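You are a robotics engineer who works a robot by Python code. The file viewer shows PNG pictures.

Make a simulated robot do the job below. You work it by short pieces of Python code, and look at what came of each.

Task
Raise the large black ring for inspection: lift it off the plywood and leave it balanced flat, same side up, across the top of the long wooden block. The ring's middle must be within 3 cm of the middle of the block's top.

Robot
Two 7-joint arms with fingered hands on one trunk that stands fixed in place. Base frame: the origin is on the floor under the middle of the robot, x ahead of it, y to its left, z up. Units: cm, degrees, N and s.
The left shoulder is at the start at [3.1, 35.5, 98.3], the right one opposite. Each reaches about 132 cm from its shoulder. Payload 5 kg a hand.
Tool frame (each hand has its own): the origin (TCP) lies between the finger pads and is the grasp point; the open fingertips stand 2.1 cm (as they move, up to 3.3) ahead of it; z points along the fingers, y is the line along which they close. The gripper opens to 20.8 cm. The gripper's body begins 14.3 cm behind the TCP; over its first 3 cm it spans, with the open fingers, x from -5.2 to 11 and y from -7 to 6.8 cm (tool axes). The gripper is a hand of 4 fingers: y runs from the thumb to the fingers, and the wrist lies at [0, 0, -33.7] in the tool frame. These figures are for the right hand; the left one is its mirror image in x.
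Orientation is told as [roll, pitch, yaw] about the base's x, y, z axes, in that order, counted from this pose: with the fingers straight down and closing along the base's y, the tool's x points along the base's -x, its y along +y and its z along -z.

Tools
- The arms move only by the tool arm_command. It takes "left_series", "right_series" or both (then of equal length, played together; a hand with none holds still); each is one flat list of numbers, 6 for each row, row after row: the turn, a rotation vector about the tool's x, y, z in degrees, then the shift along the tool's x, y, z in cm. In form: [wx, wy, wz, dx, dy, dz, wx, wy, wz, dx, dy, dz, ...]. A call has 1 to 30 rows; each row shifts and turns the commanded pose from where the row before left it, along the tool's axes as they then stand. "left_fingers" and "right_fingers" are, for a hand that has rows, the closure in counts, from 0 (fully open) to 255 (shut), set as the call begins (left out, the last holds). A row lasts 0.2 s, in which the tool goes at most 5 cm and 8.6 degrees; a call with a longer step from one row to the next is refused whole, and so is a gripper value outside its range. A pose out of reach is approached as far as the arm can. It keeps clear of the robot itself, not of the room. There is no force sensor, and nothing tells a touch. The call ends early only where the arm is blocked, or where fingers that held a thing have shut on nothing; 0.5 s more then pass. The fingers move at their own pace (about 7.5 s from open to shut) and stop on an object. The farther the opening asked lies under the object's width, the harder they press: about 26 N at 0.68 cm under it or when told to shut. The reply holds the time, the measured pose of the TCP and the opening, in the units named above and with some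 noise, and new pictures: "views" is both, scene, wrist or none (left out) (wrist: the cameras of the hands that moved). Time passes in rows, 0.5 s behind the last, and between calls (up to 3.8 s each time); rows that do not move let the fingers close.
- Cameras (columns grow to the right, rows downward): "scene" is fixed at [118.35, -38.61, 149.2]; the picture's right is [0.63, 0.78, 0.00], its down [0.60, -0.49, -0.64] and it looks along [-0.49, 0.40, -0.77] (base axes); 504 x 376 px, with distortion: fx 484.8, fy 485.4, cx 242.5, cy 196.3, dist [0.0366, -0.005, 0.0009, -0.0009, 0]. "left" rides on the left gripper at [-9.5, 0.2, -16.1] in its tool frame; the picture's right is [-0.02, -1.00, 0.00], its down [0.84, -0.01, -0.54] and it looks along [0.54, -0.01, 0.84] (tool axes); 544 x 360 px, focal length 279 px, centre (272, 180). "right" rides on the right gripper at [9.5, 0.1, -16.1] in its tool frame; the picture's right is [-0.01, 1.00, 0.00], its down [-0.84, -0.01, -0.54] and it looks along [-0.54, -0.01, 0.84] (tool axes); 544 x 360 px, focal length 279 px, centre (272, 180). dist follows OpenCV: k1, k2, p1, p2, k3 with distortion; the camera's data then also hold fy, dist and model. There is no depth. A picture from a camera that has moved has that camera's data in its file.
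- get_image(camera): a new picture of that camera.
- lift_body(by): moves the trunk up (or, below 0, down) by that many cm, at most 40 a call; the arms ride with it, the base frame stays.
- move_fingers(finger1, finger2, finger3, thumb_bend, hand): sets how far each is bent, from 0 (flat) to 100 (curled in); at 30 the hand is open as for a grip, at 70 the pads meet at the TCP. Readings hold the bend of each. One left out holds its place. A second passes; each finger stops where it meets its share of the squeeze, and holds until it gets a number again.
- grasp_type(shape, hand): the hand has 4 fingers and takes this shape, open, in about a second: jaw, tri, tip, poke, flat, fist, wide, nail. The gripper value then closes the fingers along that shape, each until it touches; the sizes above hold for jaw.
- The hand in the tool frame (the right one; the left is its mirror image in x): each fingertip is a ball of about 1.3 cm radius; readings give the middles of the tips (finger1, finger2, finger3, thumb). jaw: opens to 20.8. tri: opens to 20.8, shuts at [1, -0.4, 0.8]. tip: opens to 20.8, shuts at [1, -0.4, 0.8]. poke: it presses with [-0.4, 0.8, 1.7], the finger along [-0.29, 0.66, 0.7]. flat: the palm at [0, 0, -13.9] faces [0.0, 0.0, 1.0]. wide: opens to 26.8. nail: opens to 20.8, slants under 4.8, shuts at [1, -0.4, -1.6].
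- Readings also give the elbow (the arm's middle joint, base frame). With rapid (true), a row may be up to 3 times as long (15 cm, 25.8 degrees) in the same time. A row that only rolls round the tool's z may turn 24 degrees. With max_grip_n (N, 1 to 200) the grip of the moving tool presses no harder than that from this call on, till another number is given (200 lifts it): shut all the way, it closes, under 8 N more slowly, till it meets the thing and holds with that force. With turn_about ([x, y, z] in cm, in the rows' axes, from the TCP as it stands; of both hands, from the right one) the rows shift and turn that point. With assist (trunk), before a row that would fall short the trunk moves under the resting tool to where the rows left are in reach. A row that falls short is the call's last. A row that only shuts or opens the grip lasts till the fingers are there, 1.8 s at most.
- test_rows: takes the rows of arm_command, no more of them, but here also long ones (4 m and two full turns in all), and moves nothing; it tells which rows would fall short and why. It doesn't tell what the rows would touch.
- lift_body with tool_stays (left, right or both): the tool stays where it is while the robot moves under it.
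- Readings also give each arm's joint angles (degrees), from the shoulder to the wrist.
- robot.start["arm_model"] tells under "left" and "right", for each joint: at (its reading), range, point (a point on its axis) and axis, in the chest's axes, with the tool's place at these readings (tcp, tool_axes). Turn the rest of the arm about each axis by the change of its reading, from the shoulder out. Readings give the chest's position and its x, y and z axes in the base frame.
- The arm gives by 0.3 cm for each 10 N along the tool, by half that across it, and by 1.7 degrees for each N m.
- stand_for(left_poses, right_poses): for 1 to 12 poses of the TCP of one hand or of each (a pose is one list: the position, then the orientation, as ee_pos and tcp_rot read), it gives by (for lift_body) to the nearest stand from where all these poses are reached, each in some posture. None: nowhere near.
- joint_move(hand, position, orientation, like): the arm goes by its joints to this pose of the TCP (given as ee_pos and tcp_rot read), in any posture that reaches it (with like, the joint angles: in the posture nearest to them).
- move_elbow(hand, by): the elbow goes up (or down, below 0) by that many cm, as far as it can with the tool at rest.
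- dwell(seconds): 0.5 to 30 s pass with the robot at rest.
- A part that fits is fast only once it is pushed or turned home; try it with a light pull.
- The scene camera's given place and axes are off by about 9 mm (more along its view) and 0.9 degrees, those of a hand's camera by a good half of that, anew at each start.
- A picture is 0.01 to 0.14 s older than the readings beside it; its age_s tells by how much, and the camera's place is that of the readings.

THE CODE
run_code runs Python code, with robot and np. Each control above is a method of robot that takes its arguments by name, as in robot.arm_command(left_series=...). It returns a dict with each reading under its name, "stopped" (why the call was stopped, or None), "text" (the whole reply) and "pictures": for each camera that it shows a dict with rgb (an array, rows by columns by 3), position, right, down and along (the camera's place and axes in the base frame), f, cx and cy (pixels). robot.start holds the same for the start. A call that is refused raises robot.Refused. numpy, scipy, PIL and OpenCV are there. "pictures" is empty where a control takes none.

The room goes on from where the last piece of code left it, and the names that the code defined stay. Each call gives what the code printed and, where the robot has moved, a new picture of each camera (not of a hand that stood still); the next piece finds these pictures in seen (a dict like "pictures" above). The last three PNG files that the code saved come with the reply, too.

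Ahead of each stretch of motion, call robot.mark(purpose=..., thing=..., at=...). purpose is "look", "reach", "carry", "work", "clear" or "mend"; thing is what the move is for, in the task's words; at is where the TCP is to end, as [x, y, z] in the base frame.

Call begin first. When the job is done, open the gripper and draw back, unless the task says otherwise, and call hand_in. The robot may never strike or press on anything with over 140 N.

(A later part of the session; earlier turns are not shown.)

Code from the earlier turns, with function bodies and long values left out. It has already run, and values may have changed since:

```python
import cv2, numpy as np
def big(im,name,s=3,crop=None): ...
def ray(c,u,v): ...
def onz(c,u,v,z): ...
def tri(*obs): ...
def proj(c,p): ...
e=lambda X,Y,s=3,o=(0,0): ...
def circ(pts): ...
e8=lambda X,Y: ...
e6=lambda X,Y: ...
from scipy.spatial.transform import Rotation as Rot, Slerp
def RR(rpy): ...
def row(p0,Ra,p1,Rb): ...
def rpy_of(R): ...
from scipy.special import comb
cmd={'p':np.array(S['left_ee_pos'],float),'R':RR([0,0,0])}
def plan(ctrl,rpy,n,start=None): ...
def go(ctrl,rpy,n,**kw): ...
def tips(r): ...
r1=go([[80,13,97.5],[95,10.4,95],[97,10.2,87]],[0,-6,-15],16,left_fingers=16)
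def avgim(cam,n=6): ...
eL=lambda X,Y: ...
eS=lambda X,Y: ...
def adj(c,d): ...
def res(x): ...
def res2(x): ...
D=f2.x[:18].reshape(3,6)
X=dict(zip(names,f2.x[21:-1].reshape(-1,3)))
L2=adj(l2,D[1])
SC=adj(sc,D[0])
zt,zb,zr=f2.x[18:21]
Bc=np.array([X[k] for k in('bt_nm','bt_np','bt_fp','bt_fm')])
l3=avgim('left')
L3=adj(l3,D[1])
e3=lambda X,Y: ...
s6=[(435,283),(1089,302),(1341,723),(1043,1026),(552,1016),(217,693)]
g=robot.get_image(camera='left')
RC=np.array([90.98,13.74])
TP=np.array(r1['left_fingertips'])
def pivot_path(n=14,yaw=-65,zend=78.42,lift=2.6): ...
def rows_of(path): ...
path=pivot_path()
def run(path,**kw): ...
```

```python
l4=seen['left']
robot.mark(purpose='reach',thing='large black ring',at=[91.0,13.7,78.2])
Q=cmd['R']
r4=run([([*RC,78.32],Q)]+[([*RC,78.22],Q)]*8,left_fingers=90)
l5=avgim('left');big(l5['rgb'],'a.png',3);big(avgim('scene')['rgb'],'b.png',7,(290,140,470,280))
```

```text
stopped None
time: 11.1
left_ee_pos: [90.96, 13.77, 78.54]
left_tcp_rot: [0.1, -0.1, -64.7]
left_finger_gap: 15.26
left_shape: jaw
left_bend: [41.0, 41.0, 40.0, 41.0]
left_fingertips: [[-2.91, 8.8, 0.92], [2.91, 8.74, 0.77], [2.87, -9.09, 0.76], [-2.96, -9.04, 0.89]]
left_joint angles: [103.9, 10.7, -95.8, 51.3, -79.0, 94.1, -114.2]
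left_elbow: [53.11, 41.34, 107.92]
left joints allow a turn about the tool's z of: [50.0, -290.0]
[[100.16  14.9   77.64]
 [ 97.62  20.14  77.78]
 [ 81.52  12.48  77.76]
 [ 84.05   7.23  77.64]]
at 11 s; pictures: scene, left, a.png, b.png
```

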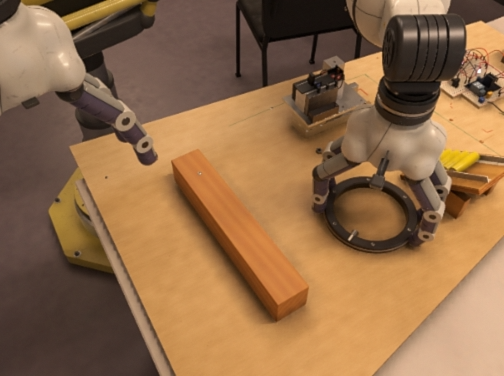

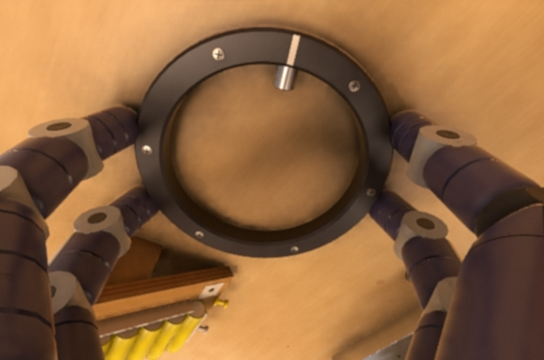

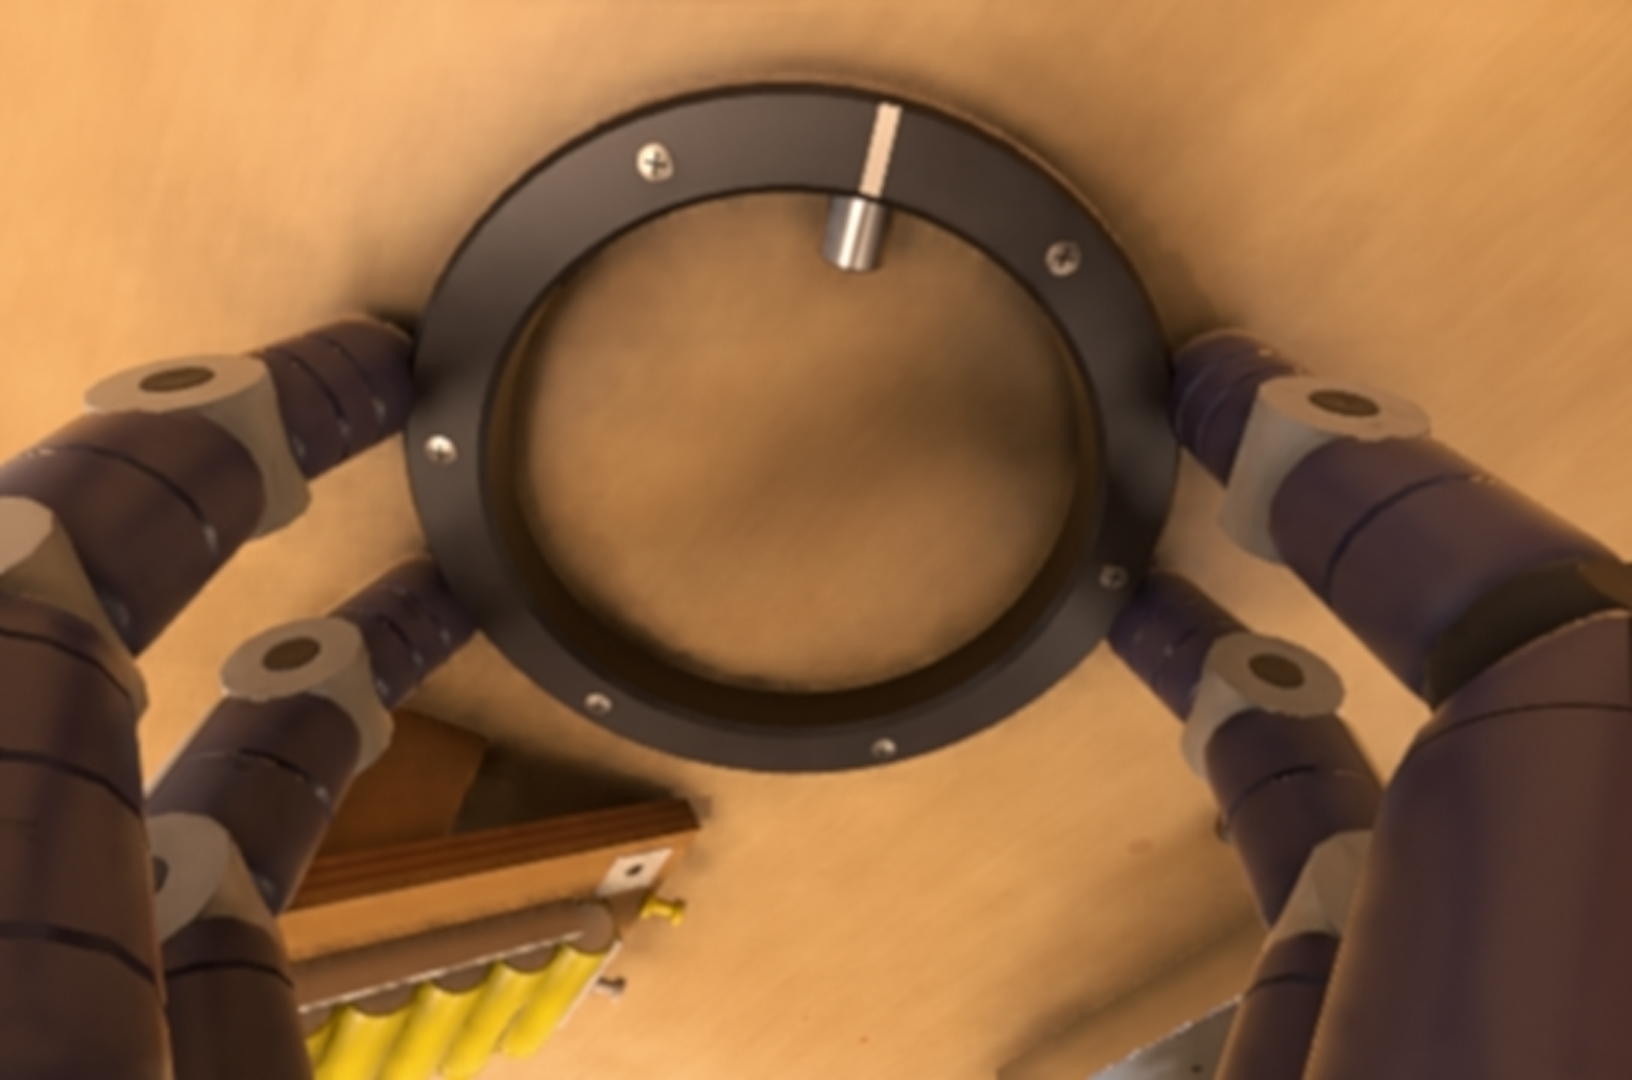

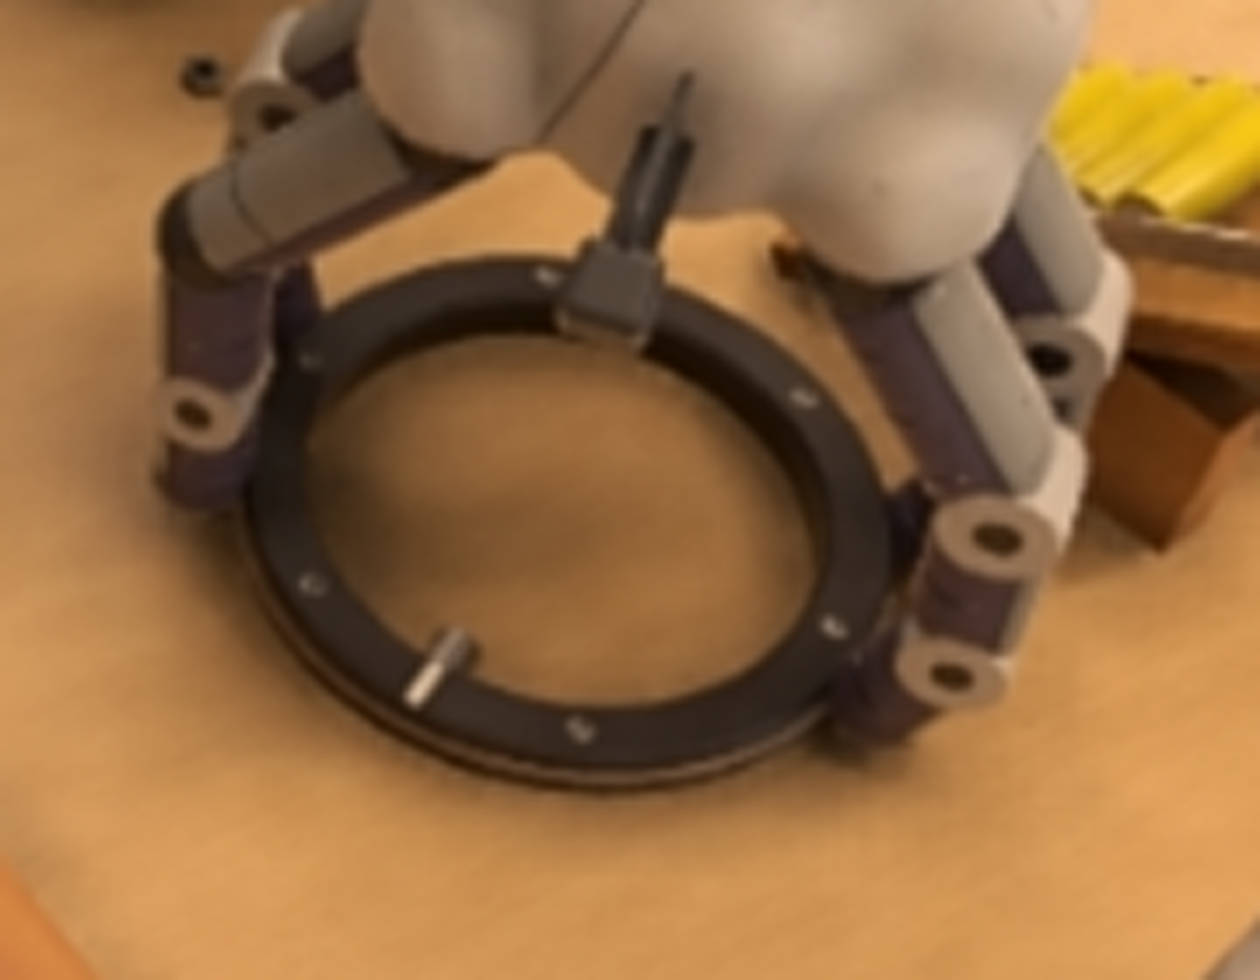

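```python
robot.mark(purpose='carry',thing='large black ring',at=[90.3,12.8,83])
r5=go([[*RC,81],[90.3,12.8,83]],[0,0,-65],7)
```

```text
stopped None
time: 13.0
left_ee_pos: [90.36, 12.76, 82.99]
left_tcp_rot: [0.1, -0.1, -64.7]
left_finger_gap: 15.25
left_shape: jaw
left_bend: [41.0, 41.0, 40.0, 41.0]
left_fingertips: [[-2.91, 8.8, 0.92], [2.91, 8.74, 0.77], [2.87, -9.09, 0.76], [-2.96, -9.04, 0.89]]
left_joint angles: [106.3, 9.6, -94.6, 50.0, -78.1, 96.9, -114.1]
left_elbow: [52.52, 40.19, 110.22]
left joints allow a turn about the tool's z of: [50.0, -290.0]
trunk travel left (down, up): [-36.1, 26.0]
chest position: [1.17, 0.08, 98.25]
chest axes: [[0.9991, 0.0, -0.0425], [0.0, 1.0, 0.0], [0.0425, 0.0, 0.9991]]
at 13 s; pictures: scene, left
```

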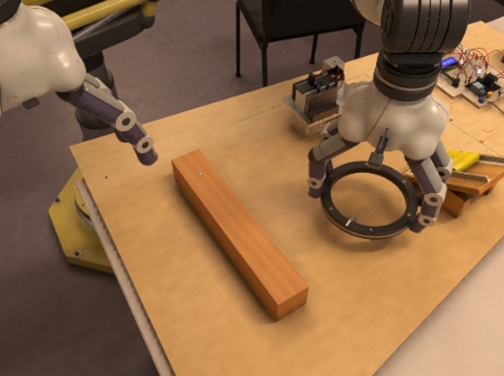

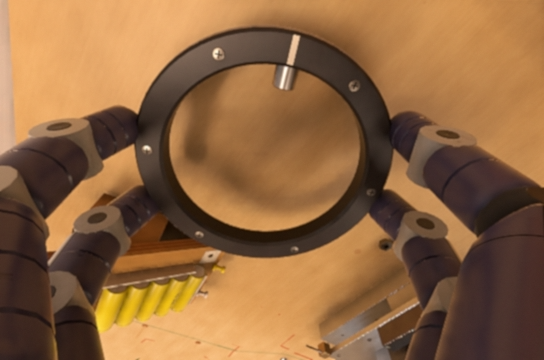

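```python
L5=adj(l5,D[1])
s5=[(654,162),(1063,258),(1113,577),(883,748),(597,705),(440,449)]
c5=circ([onz(L5,*e(*p),zr) for p in s5])[0]
off=RR(r4['left_tcp_rot']).T@(np.array([c5[0],c5[1],zr])-r4['left_ee_pos']);print(c5,off.round(2))
BM=Bc.mean(0);tgt=BM[:2]-(RR([0,0,-46])@off)[:2];print(tgt)
robot.mark(purpose='carry',thing='large black ring',at=[float(tgt[0]),float(tgt[1]),86.0])
r6=go([[89.5,11.5,89],[80,-5,89.5],[*tgt,86.0]],[0,0,-46],16)
if r6:
    l6=avgim('left');s6=avgim('scene');big(l6['rgb'],'a.png',3);big(s6['rgb'],'b.png',3)
```

```text
[90.88 13.58  7.67] [-0.14 -0.15  0.78]
[78.2080916  -8.39114957]
stopped None
time: 16.6
left_ee_pos: [78.25, -8.48, 86.06]
left_tcp_rot: [0.0, 0.0, -45.9]
left_finger_gap: 15.25
left_shape: jaw
left_bend: [41.0, 41.0, 40.0, 41.0]
left_fingertips: [[-2.91, 8.8, 0.92], [2.91, 8.74, 0.77], [2.87, -9.09, 0.76], [-2.96, -9.04, 0.89]]
left_joint angles: [109.9, -2.0, -93.0, 57.2, -73.3, 96.4, -76.3]
left_elbow: [51.62, 29.77, 113.49]
left joints allow a turn about the tool's z of: [90.0, -260.0]
trunk travel left (down, up): [-36.1, 26.0]
chest position: [1.16, 0.07, 98.29]
chest axes: [[0.9991, 0.0, -0.0423], [0.0, 1.0, 0.0001], [0.0423, -0.0001, 0.9991]]
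at 17 s; pictures: scene, left, a.png, b.png
```

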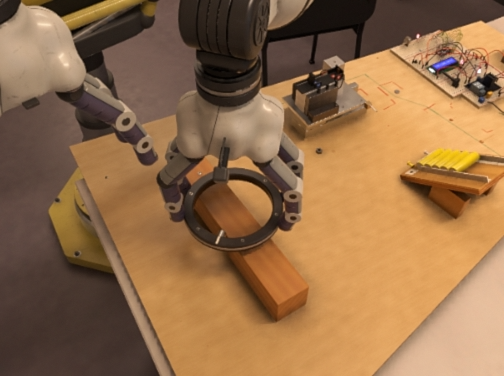

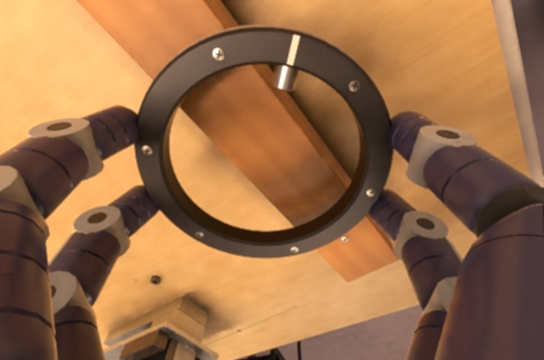

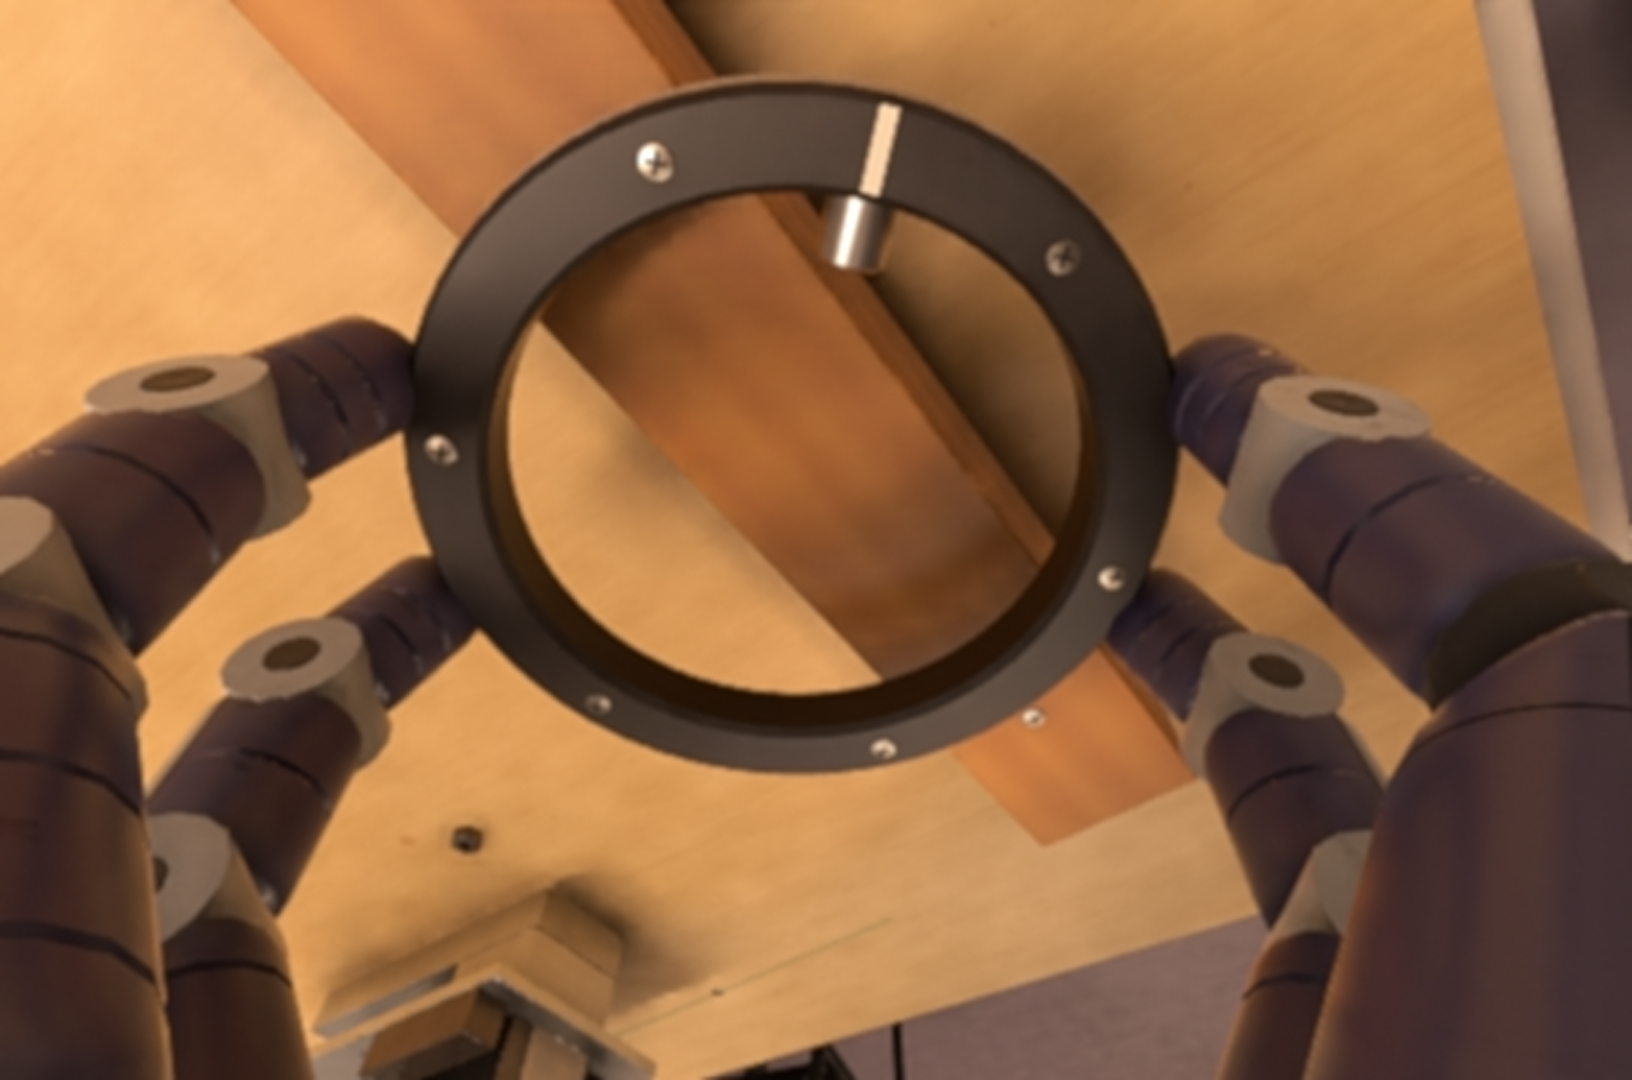

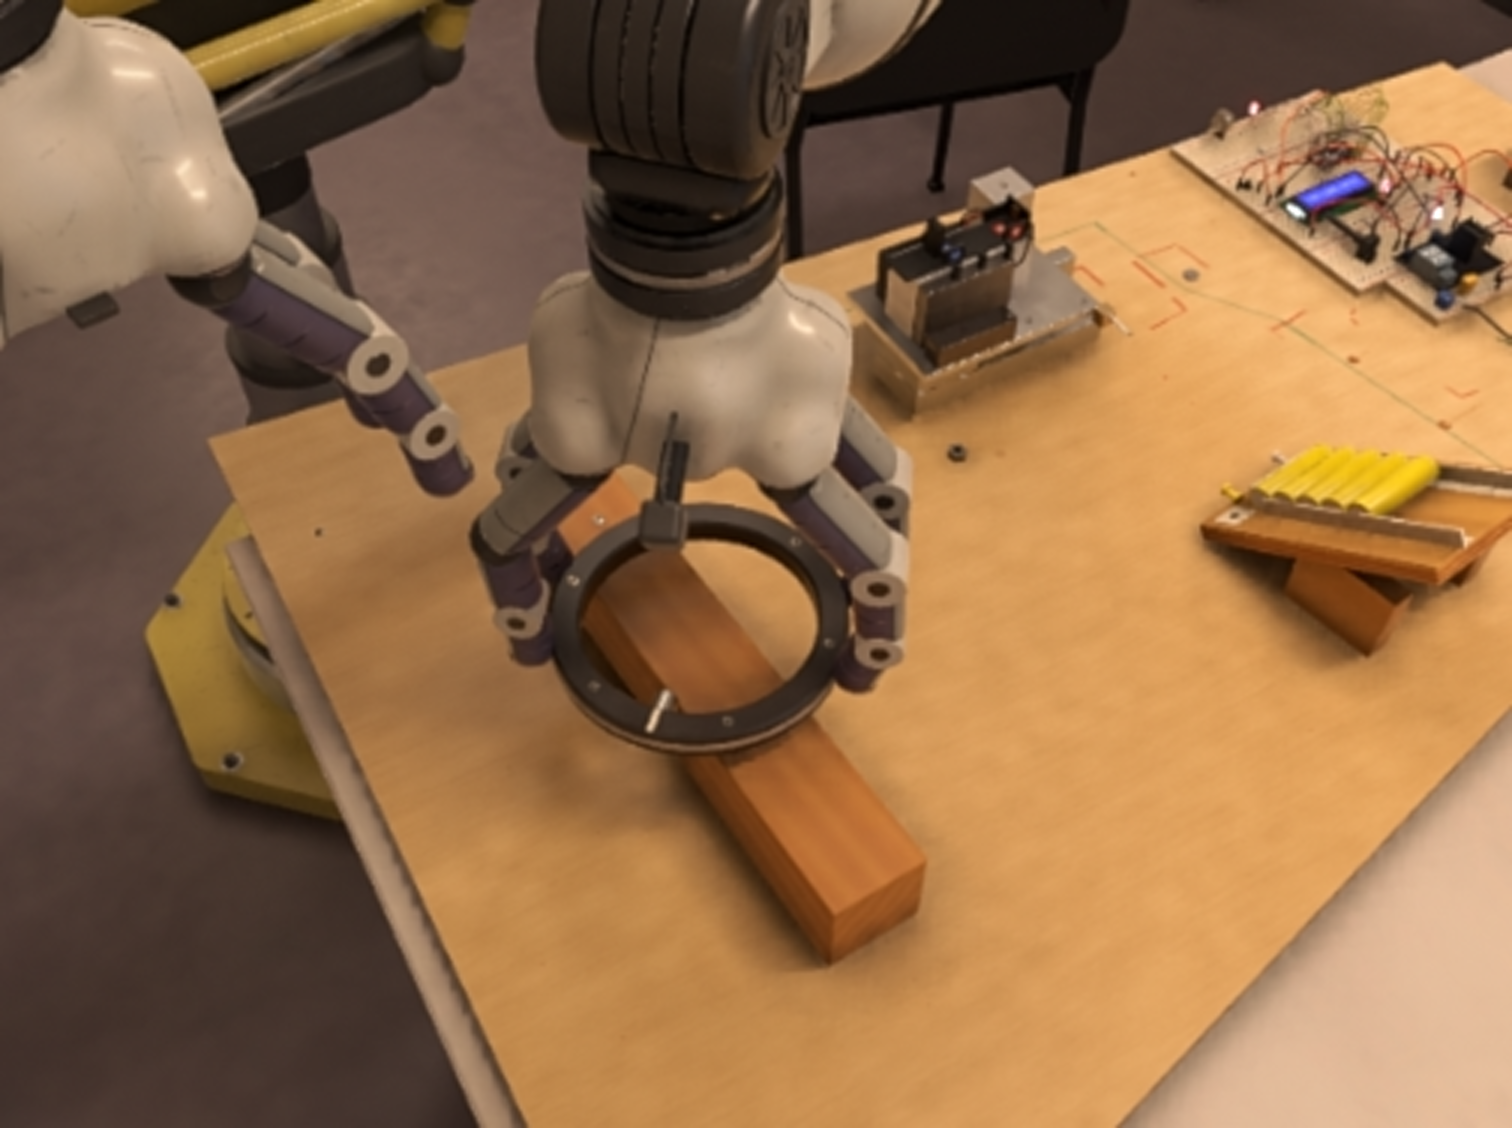

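```python
L6=adj(l6,D[1])
u=(Bc[2]+Bc[3]-Bc[0]-Bc[1])[:2];u/=np.linalg.norm(u);v=np.array([-u[1],u[0]])
bl=lambda p:np.array([(p[:2]-BM[:2])@u,(p[:2]-BM[:2])@v]).round(2)
for p in [(231,0),(457,238),(543,320),(882,679),(1047,847),(1196,779),(1040,565),(766,205),(610,0)]: print(p,bl(onz(L6,*e(*p),zb)))
print('block screw',tri((L6,*e(1033,717)),(SC,*e(599,520))),X['bscrew'])
ps=[tri((L6,*e(*a)),(SC,*e(*b))) for a,b in zip(s5,[(728,720),(595,686),(572,580),None,(796,541),(829,643)]) if b]
print(ps);c=circ([p[0] for p in ps])[0];print(c,bl(c))
```

```text
(231, 0) [14.24  2.75]
(457, 238) [8.64 2.79]
(543, 320) [6.19 2.65]
(882, 679) [-7.85  2.76]
(1047, 847) [-17.98   2.65]
(1196, 779) [-17.91  -3.06]
(1040, 565) [-7.07 -3.2 ]
(766, 205) [ 4.97 -3.14]
(610, 0) [ 9.74 -3.12]
block screw (array([67.18, -7.53, 82.99]), [0.08, 0.08]) [66.31778493 -6.98291519 81.89340006]
[(array([ 84.93, -12.06,  85.59]), [0.1, 0.1]), (array([ 78.75, -16.14,  85.88]), [0.09, 0.09]), (array([ 72.29, -12.83,  86.11]), [0.04, 0.04]), (array([77.65, -0.72, 85.13]), [0.04, 0.04]), (array([84.56, -4.47, 85.38]), [0.07, 0.07])]
[78.27 -8.42  7.58] [0.05 0.19]
at 17 s; pictures: none, as the robot has not moved
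```

```python
PL=[78.17,-8.6,84.2]
robot.mark(purpose='carry',thing='large black ring',at=PL)
r7=go([[78.17,-8.6,84.9],PL],[0,0,-46],6)
l7=avgim('left');s7=avgim('scene');big(l7['rgb'],'a.png',3);big(s7['rgb'],'b.png',7,(145,140,325,280))
```

```text
stopped None
time: 18.0
left_ee_pos: [78.2, -8.5, 84.56]
left_tcp_rot: [-0.1, -0.2, -45.8]
left_finger_gap: 15.22
left_shape: jaw
left_bend: [41.0, 41.0, 40.0, 41.0]
left_fingertips: [[-2.91, 8.8, 0.92], [2.91, 8.74, 0.77], [2.87, -9.09, 0.76], [-2.96, -9.04, 0.89]]
left_joint angles: [109.0, -1.7, -93.3, 58.3, -73.9, 95.2, -75.6]
left_elbow: [51.76, 30.28, 112.45]
left joints allow a turn about the tool's z of: [90.0, -260.0]
trunk travel left (down, up): [-36.1, 26.0]
chest position: [1.13, 0.08, 98.3]
chest axes: [[0.9991, 0.0, -0.0419], [0.0, 1.0, 0.0], [0.0419, 0.0, 0.9991]]
at 18 s; pictures: scene, left, a.png, b.png
```

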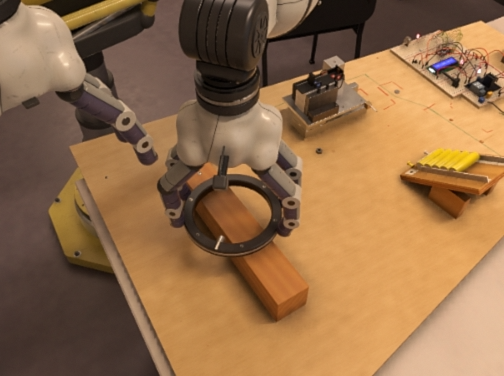

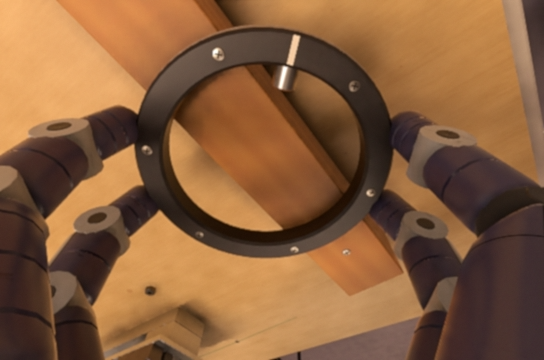

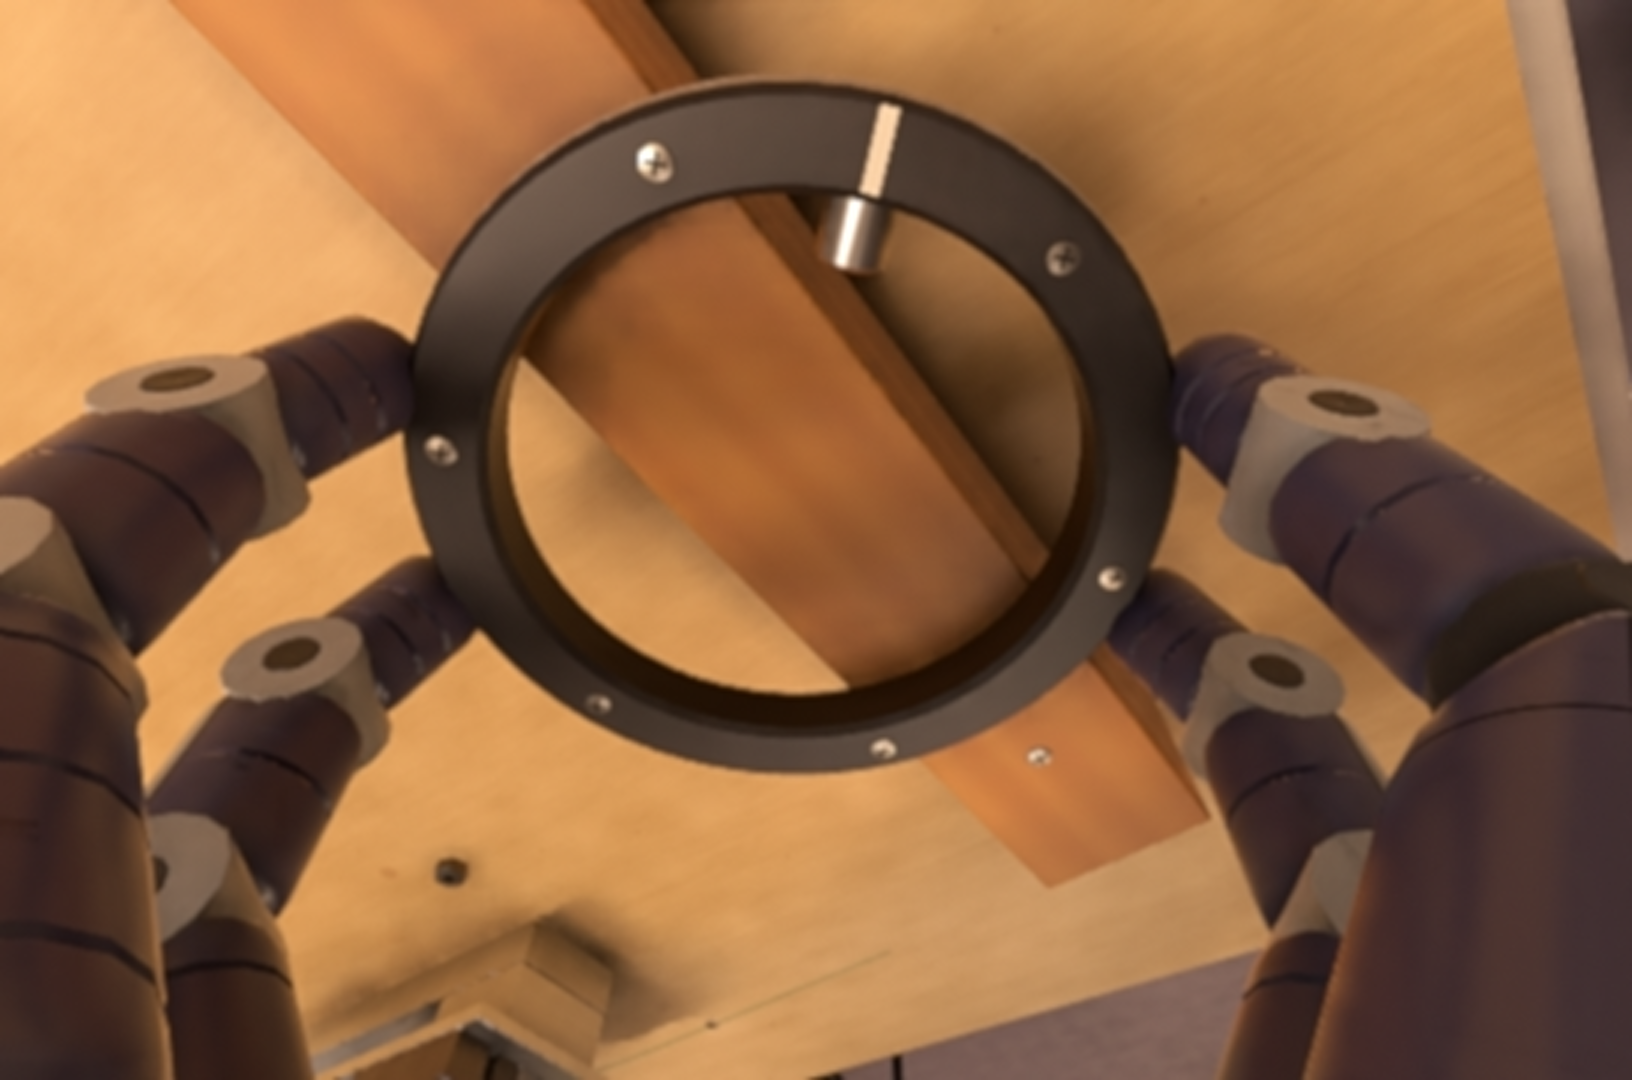

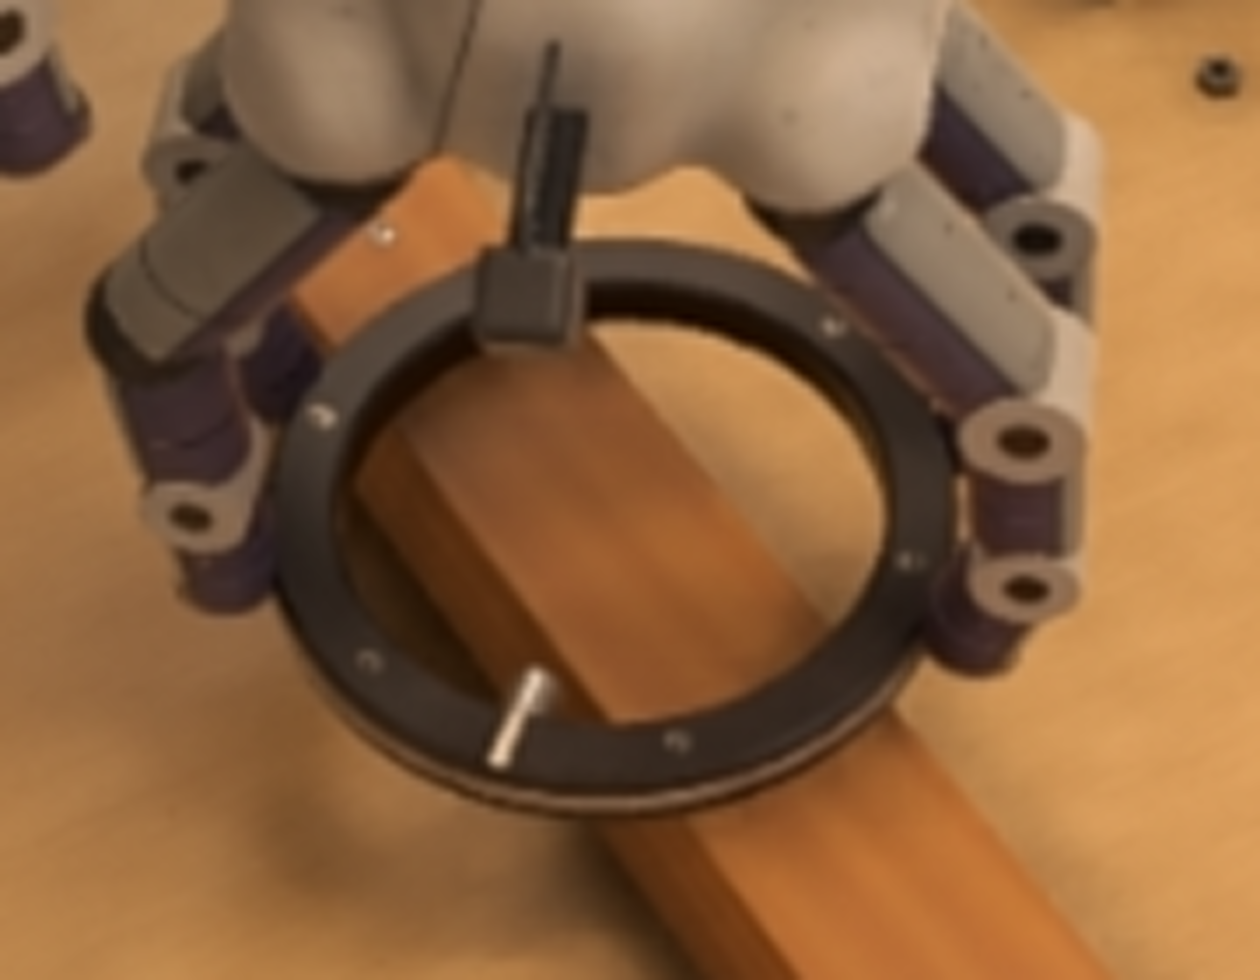

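```python
robot.mark(purpose='clear',thing='large black ring',at=[84,7,98])
Q=cmd['R'];p0=np.array([78.17,-8.6,84.45])
C=np.array([p0,[78.17,-8.6,89],[80,-3,90.5],[84,7,98]])
pth=[(p0,Q)]*9
for i in range(1,15):
    t=i/14;s=t*t*(3-2*t);pth.append((sum(comb(3,j)*s**j*(1-s)**(3-j)*C[j] for j in range(4)),Q))
t=robot.test_rows(left_series=rows_of(pth))['text'];print(t)
if 'every row is in reach' in t:
    r8=run(pth,left_fingers=0)
    s8=avgim('scene');big(s8['rgb'],'a.png',3);big(s8['rgb'],'b.png',6,(155,135,325,335))
```

```text
every row is in reach
left fingertips at the last pose, as now bent (base frame): [[92.3, 11.1, 97.1], [88.3, 15.2, 97.2], [75.5, 2.8, 97.2], [79.5, -1.5, 97.1]]
stopped None
time: 23.1
left_ee_pos: [84.04, 7.0, 98.13]
left_tcp_rot: [-0.2, -0.1, -45.8]
left_finger_gap: 20.78
left_shape: jaw
left_bend: [30.0, 30.0, 30.0, 30.0]
left_fingertips: [[-2.86, 11.66, 0.82], [2.88, 11.74, 0.79], [2.94, -11.73, 0.77], [-3.03, -11.67, 0.93]]
left_joint angles: [115.2, 5.8, -90.7, 49.6, -73.2, 105.5, -89.9]
left_elbow: [50.52, 36.71, 118.04]
left joints allow a turn about the tool's z of: [80.0, -270.0]
[[94.39 13.08 97.27]
 [90.45 17.25 97.29]
 [73.58  0.93 97.4 ]
 [77.78 -3.31 97.25]]
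at 23 s; pictures: scene, left, a.png, b.png
```

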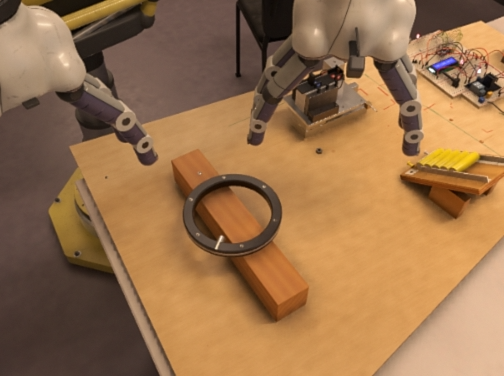

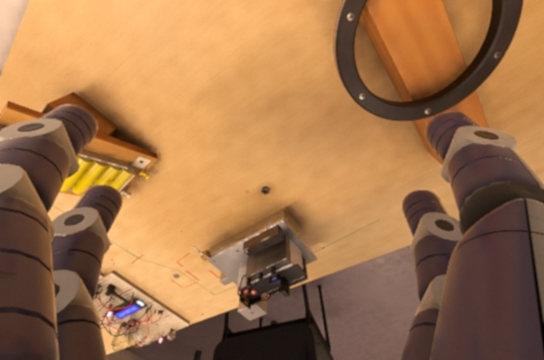

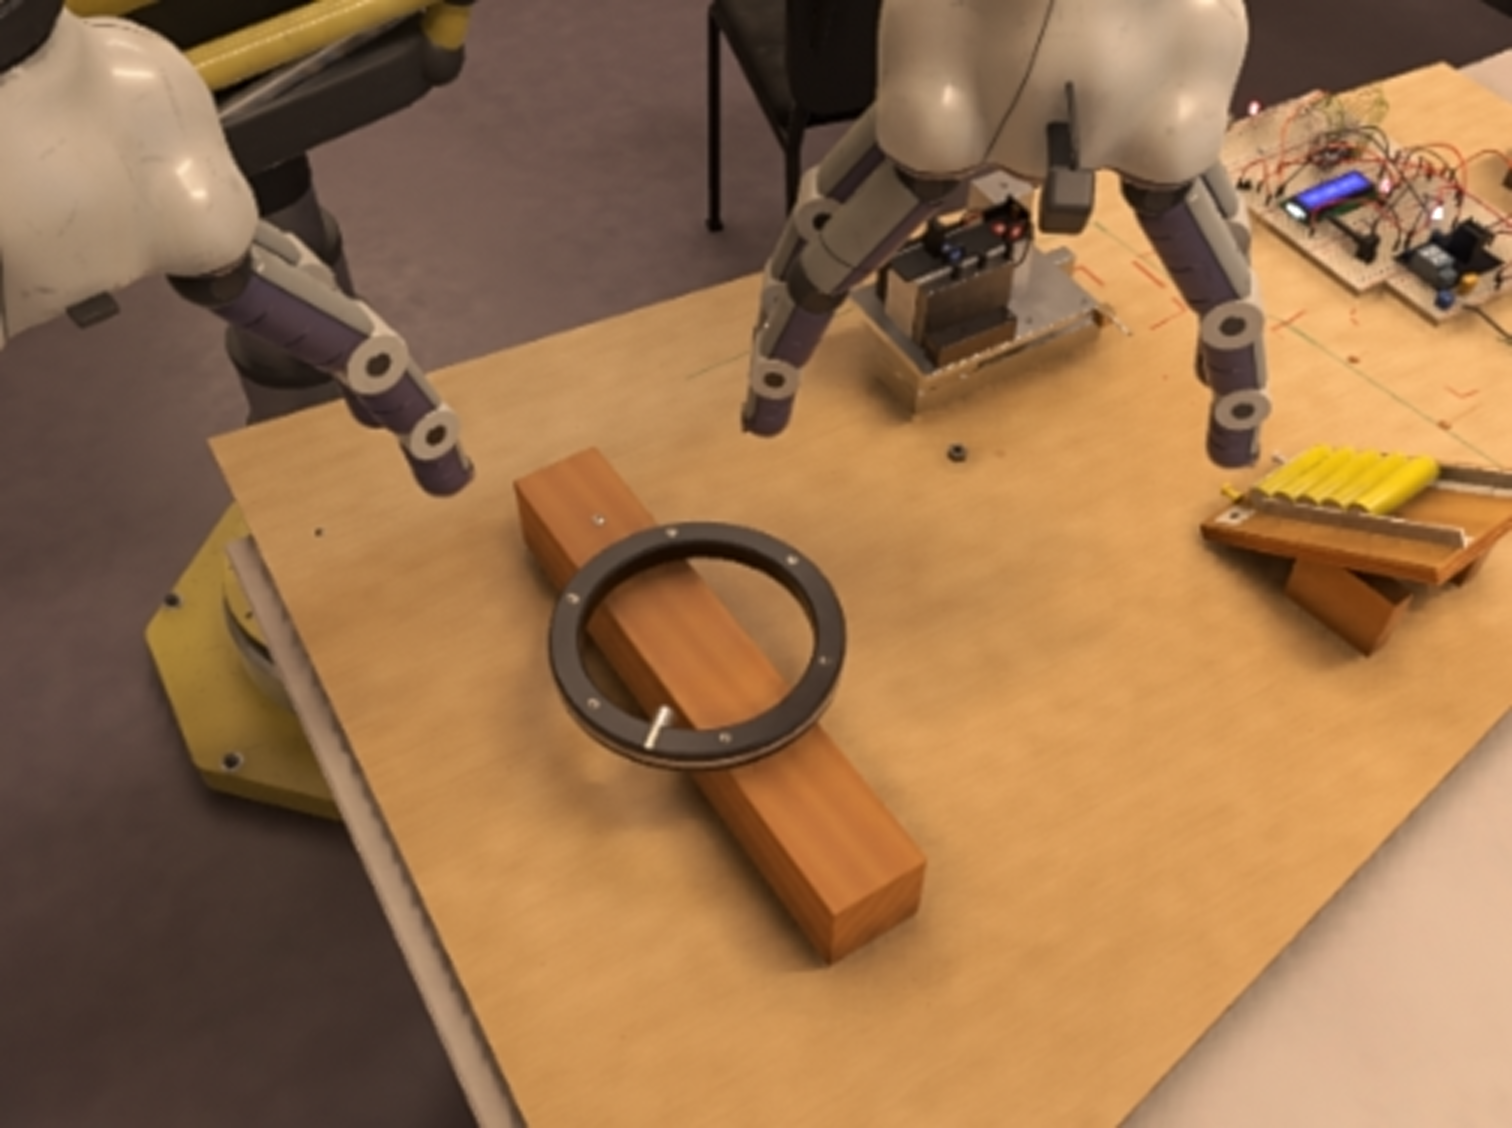

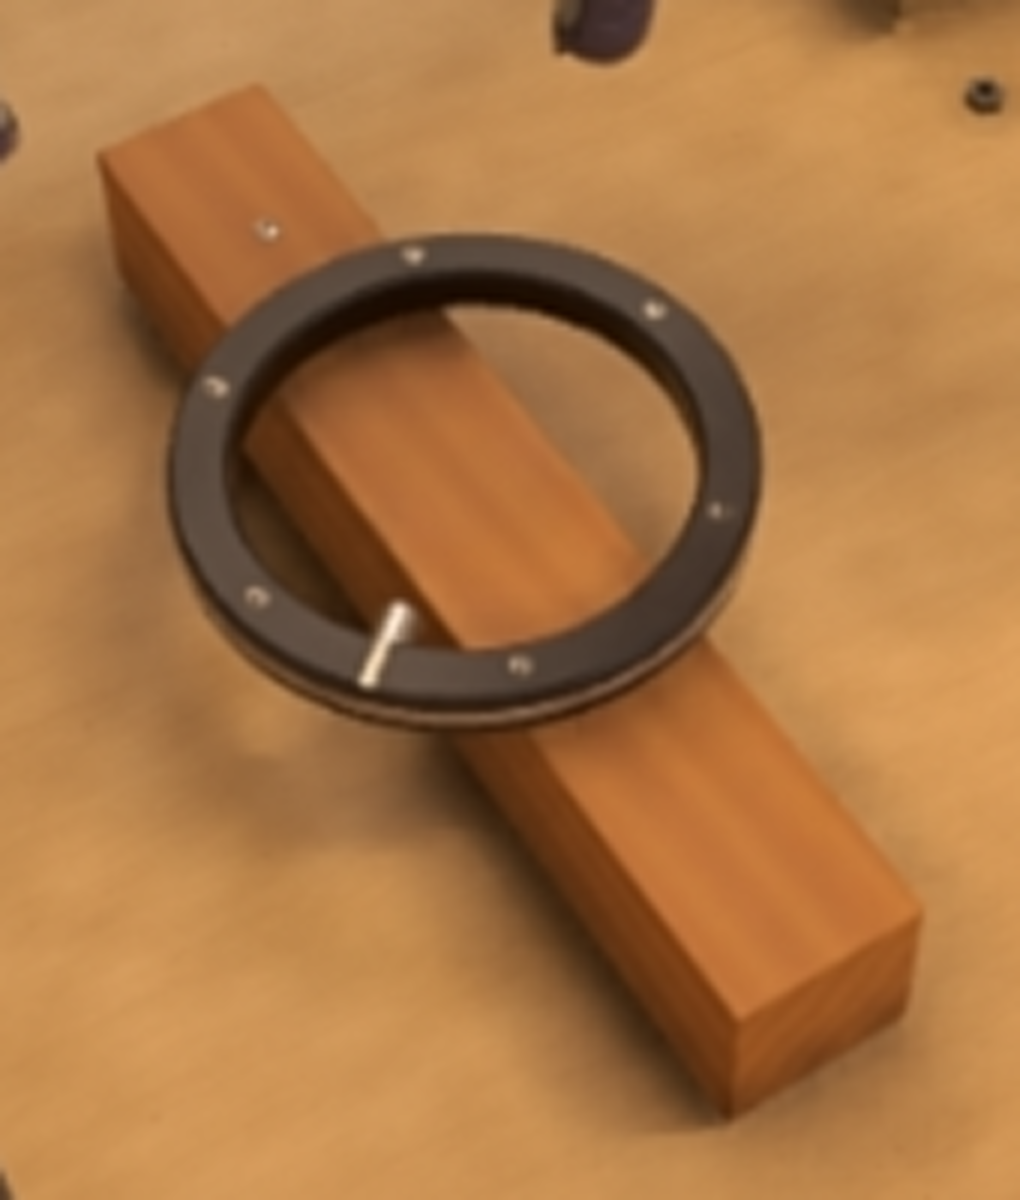

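```python
c,err=circ([onz(SC,*e6(*p),zb+zr-zt) for p in [(414,256),(654,309),(718,511),(520,665),(257,597),(216,386)]])
print(c,err,bl(c),np.linalg.norm(c[:2]-BM[:2]))
```

```text
[77.92 -8.5   7.55] 0.05 [-0.28  0.06] 0.28804517140569474
at 23 s; pictures: none, as the robot has not moved
```

Request:
hand_in()

```text
Handed in.
```

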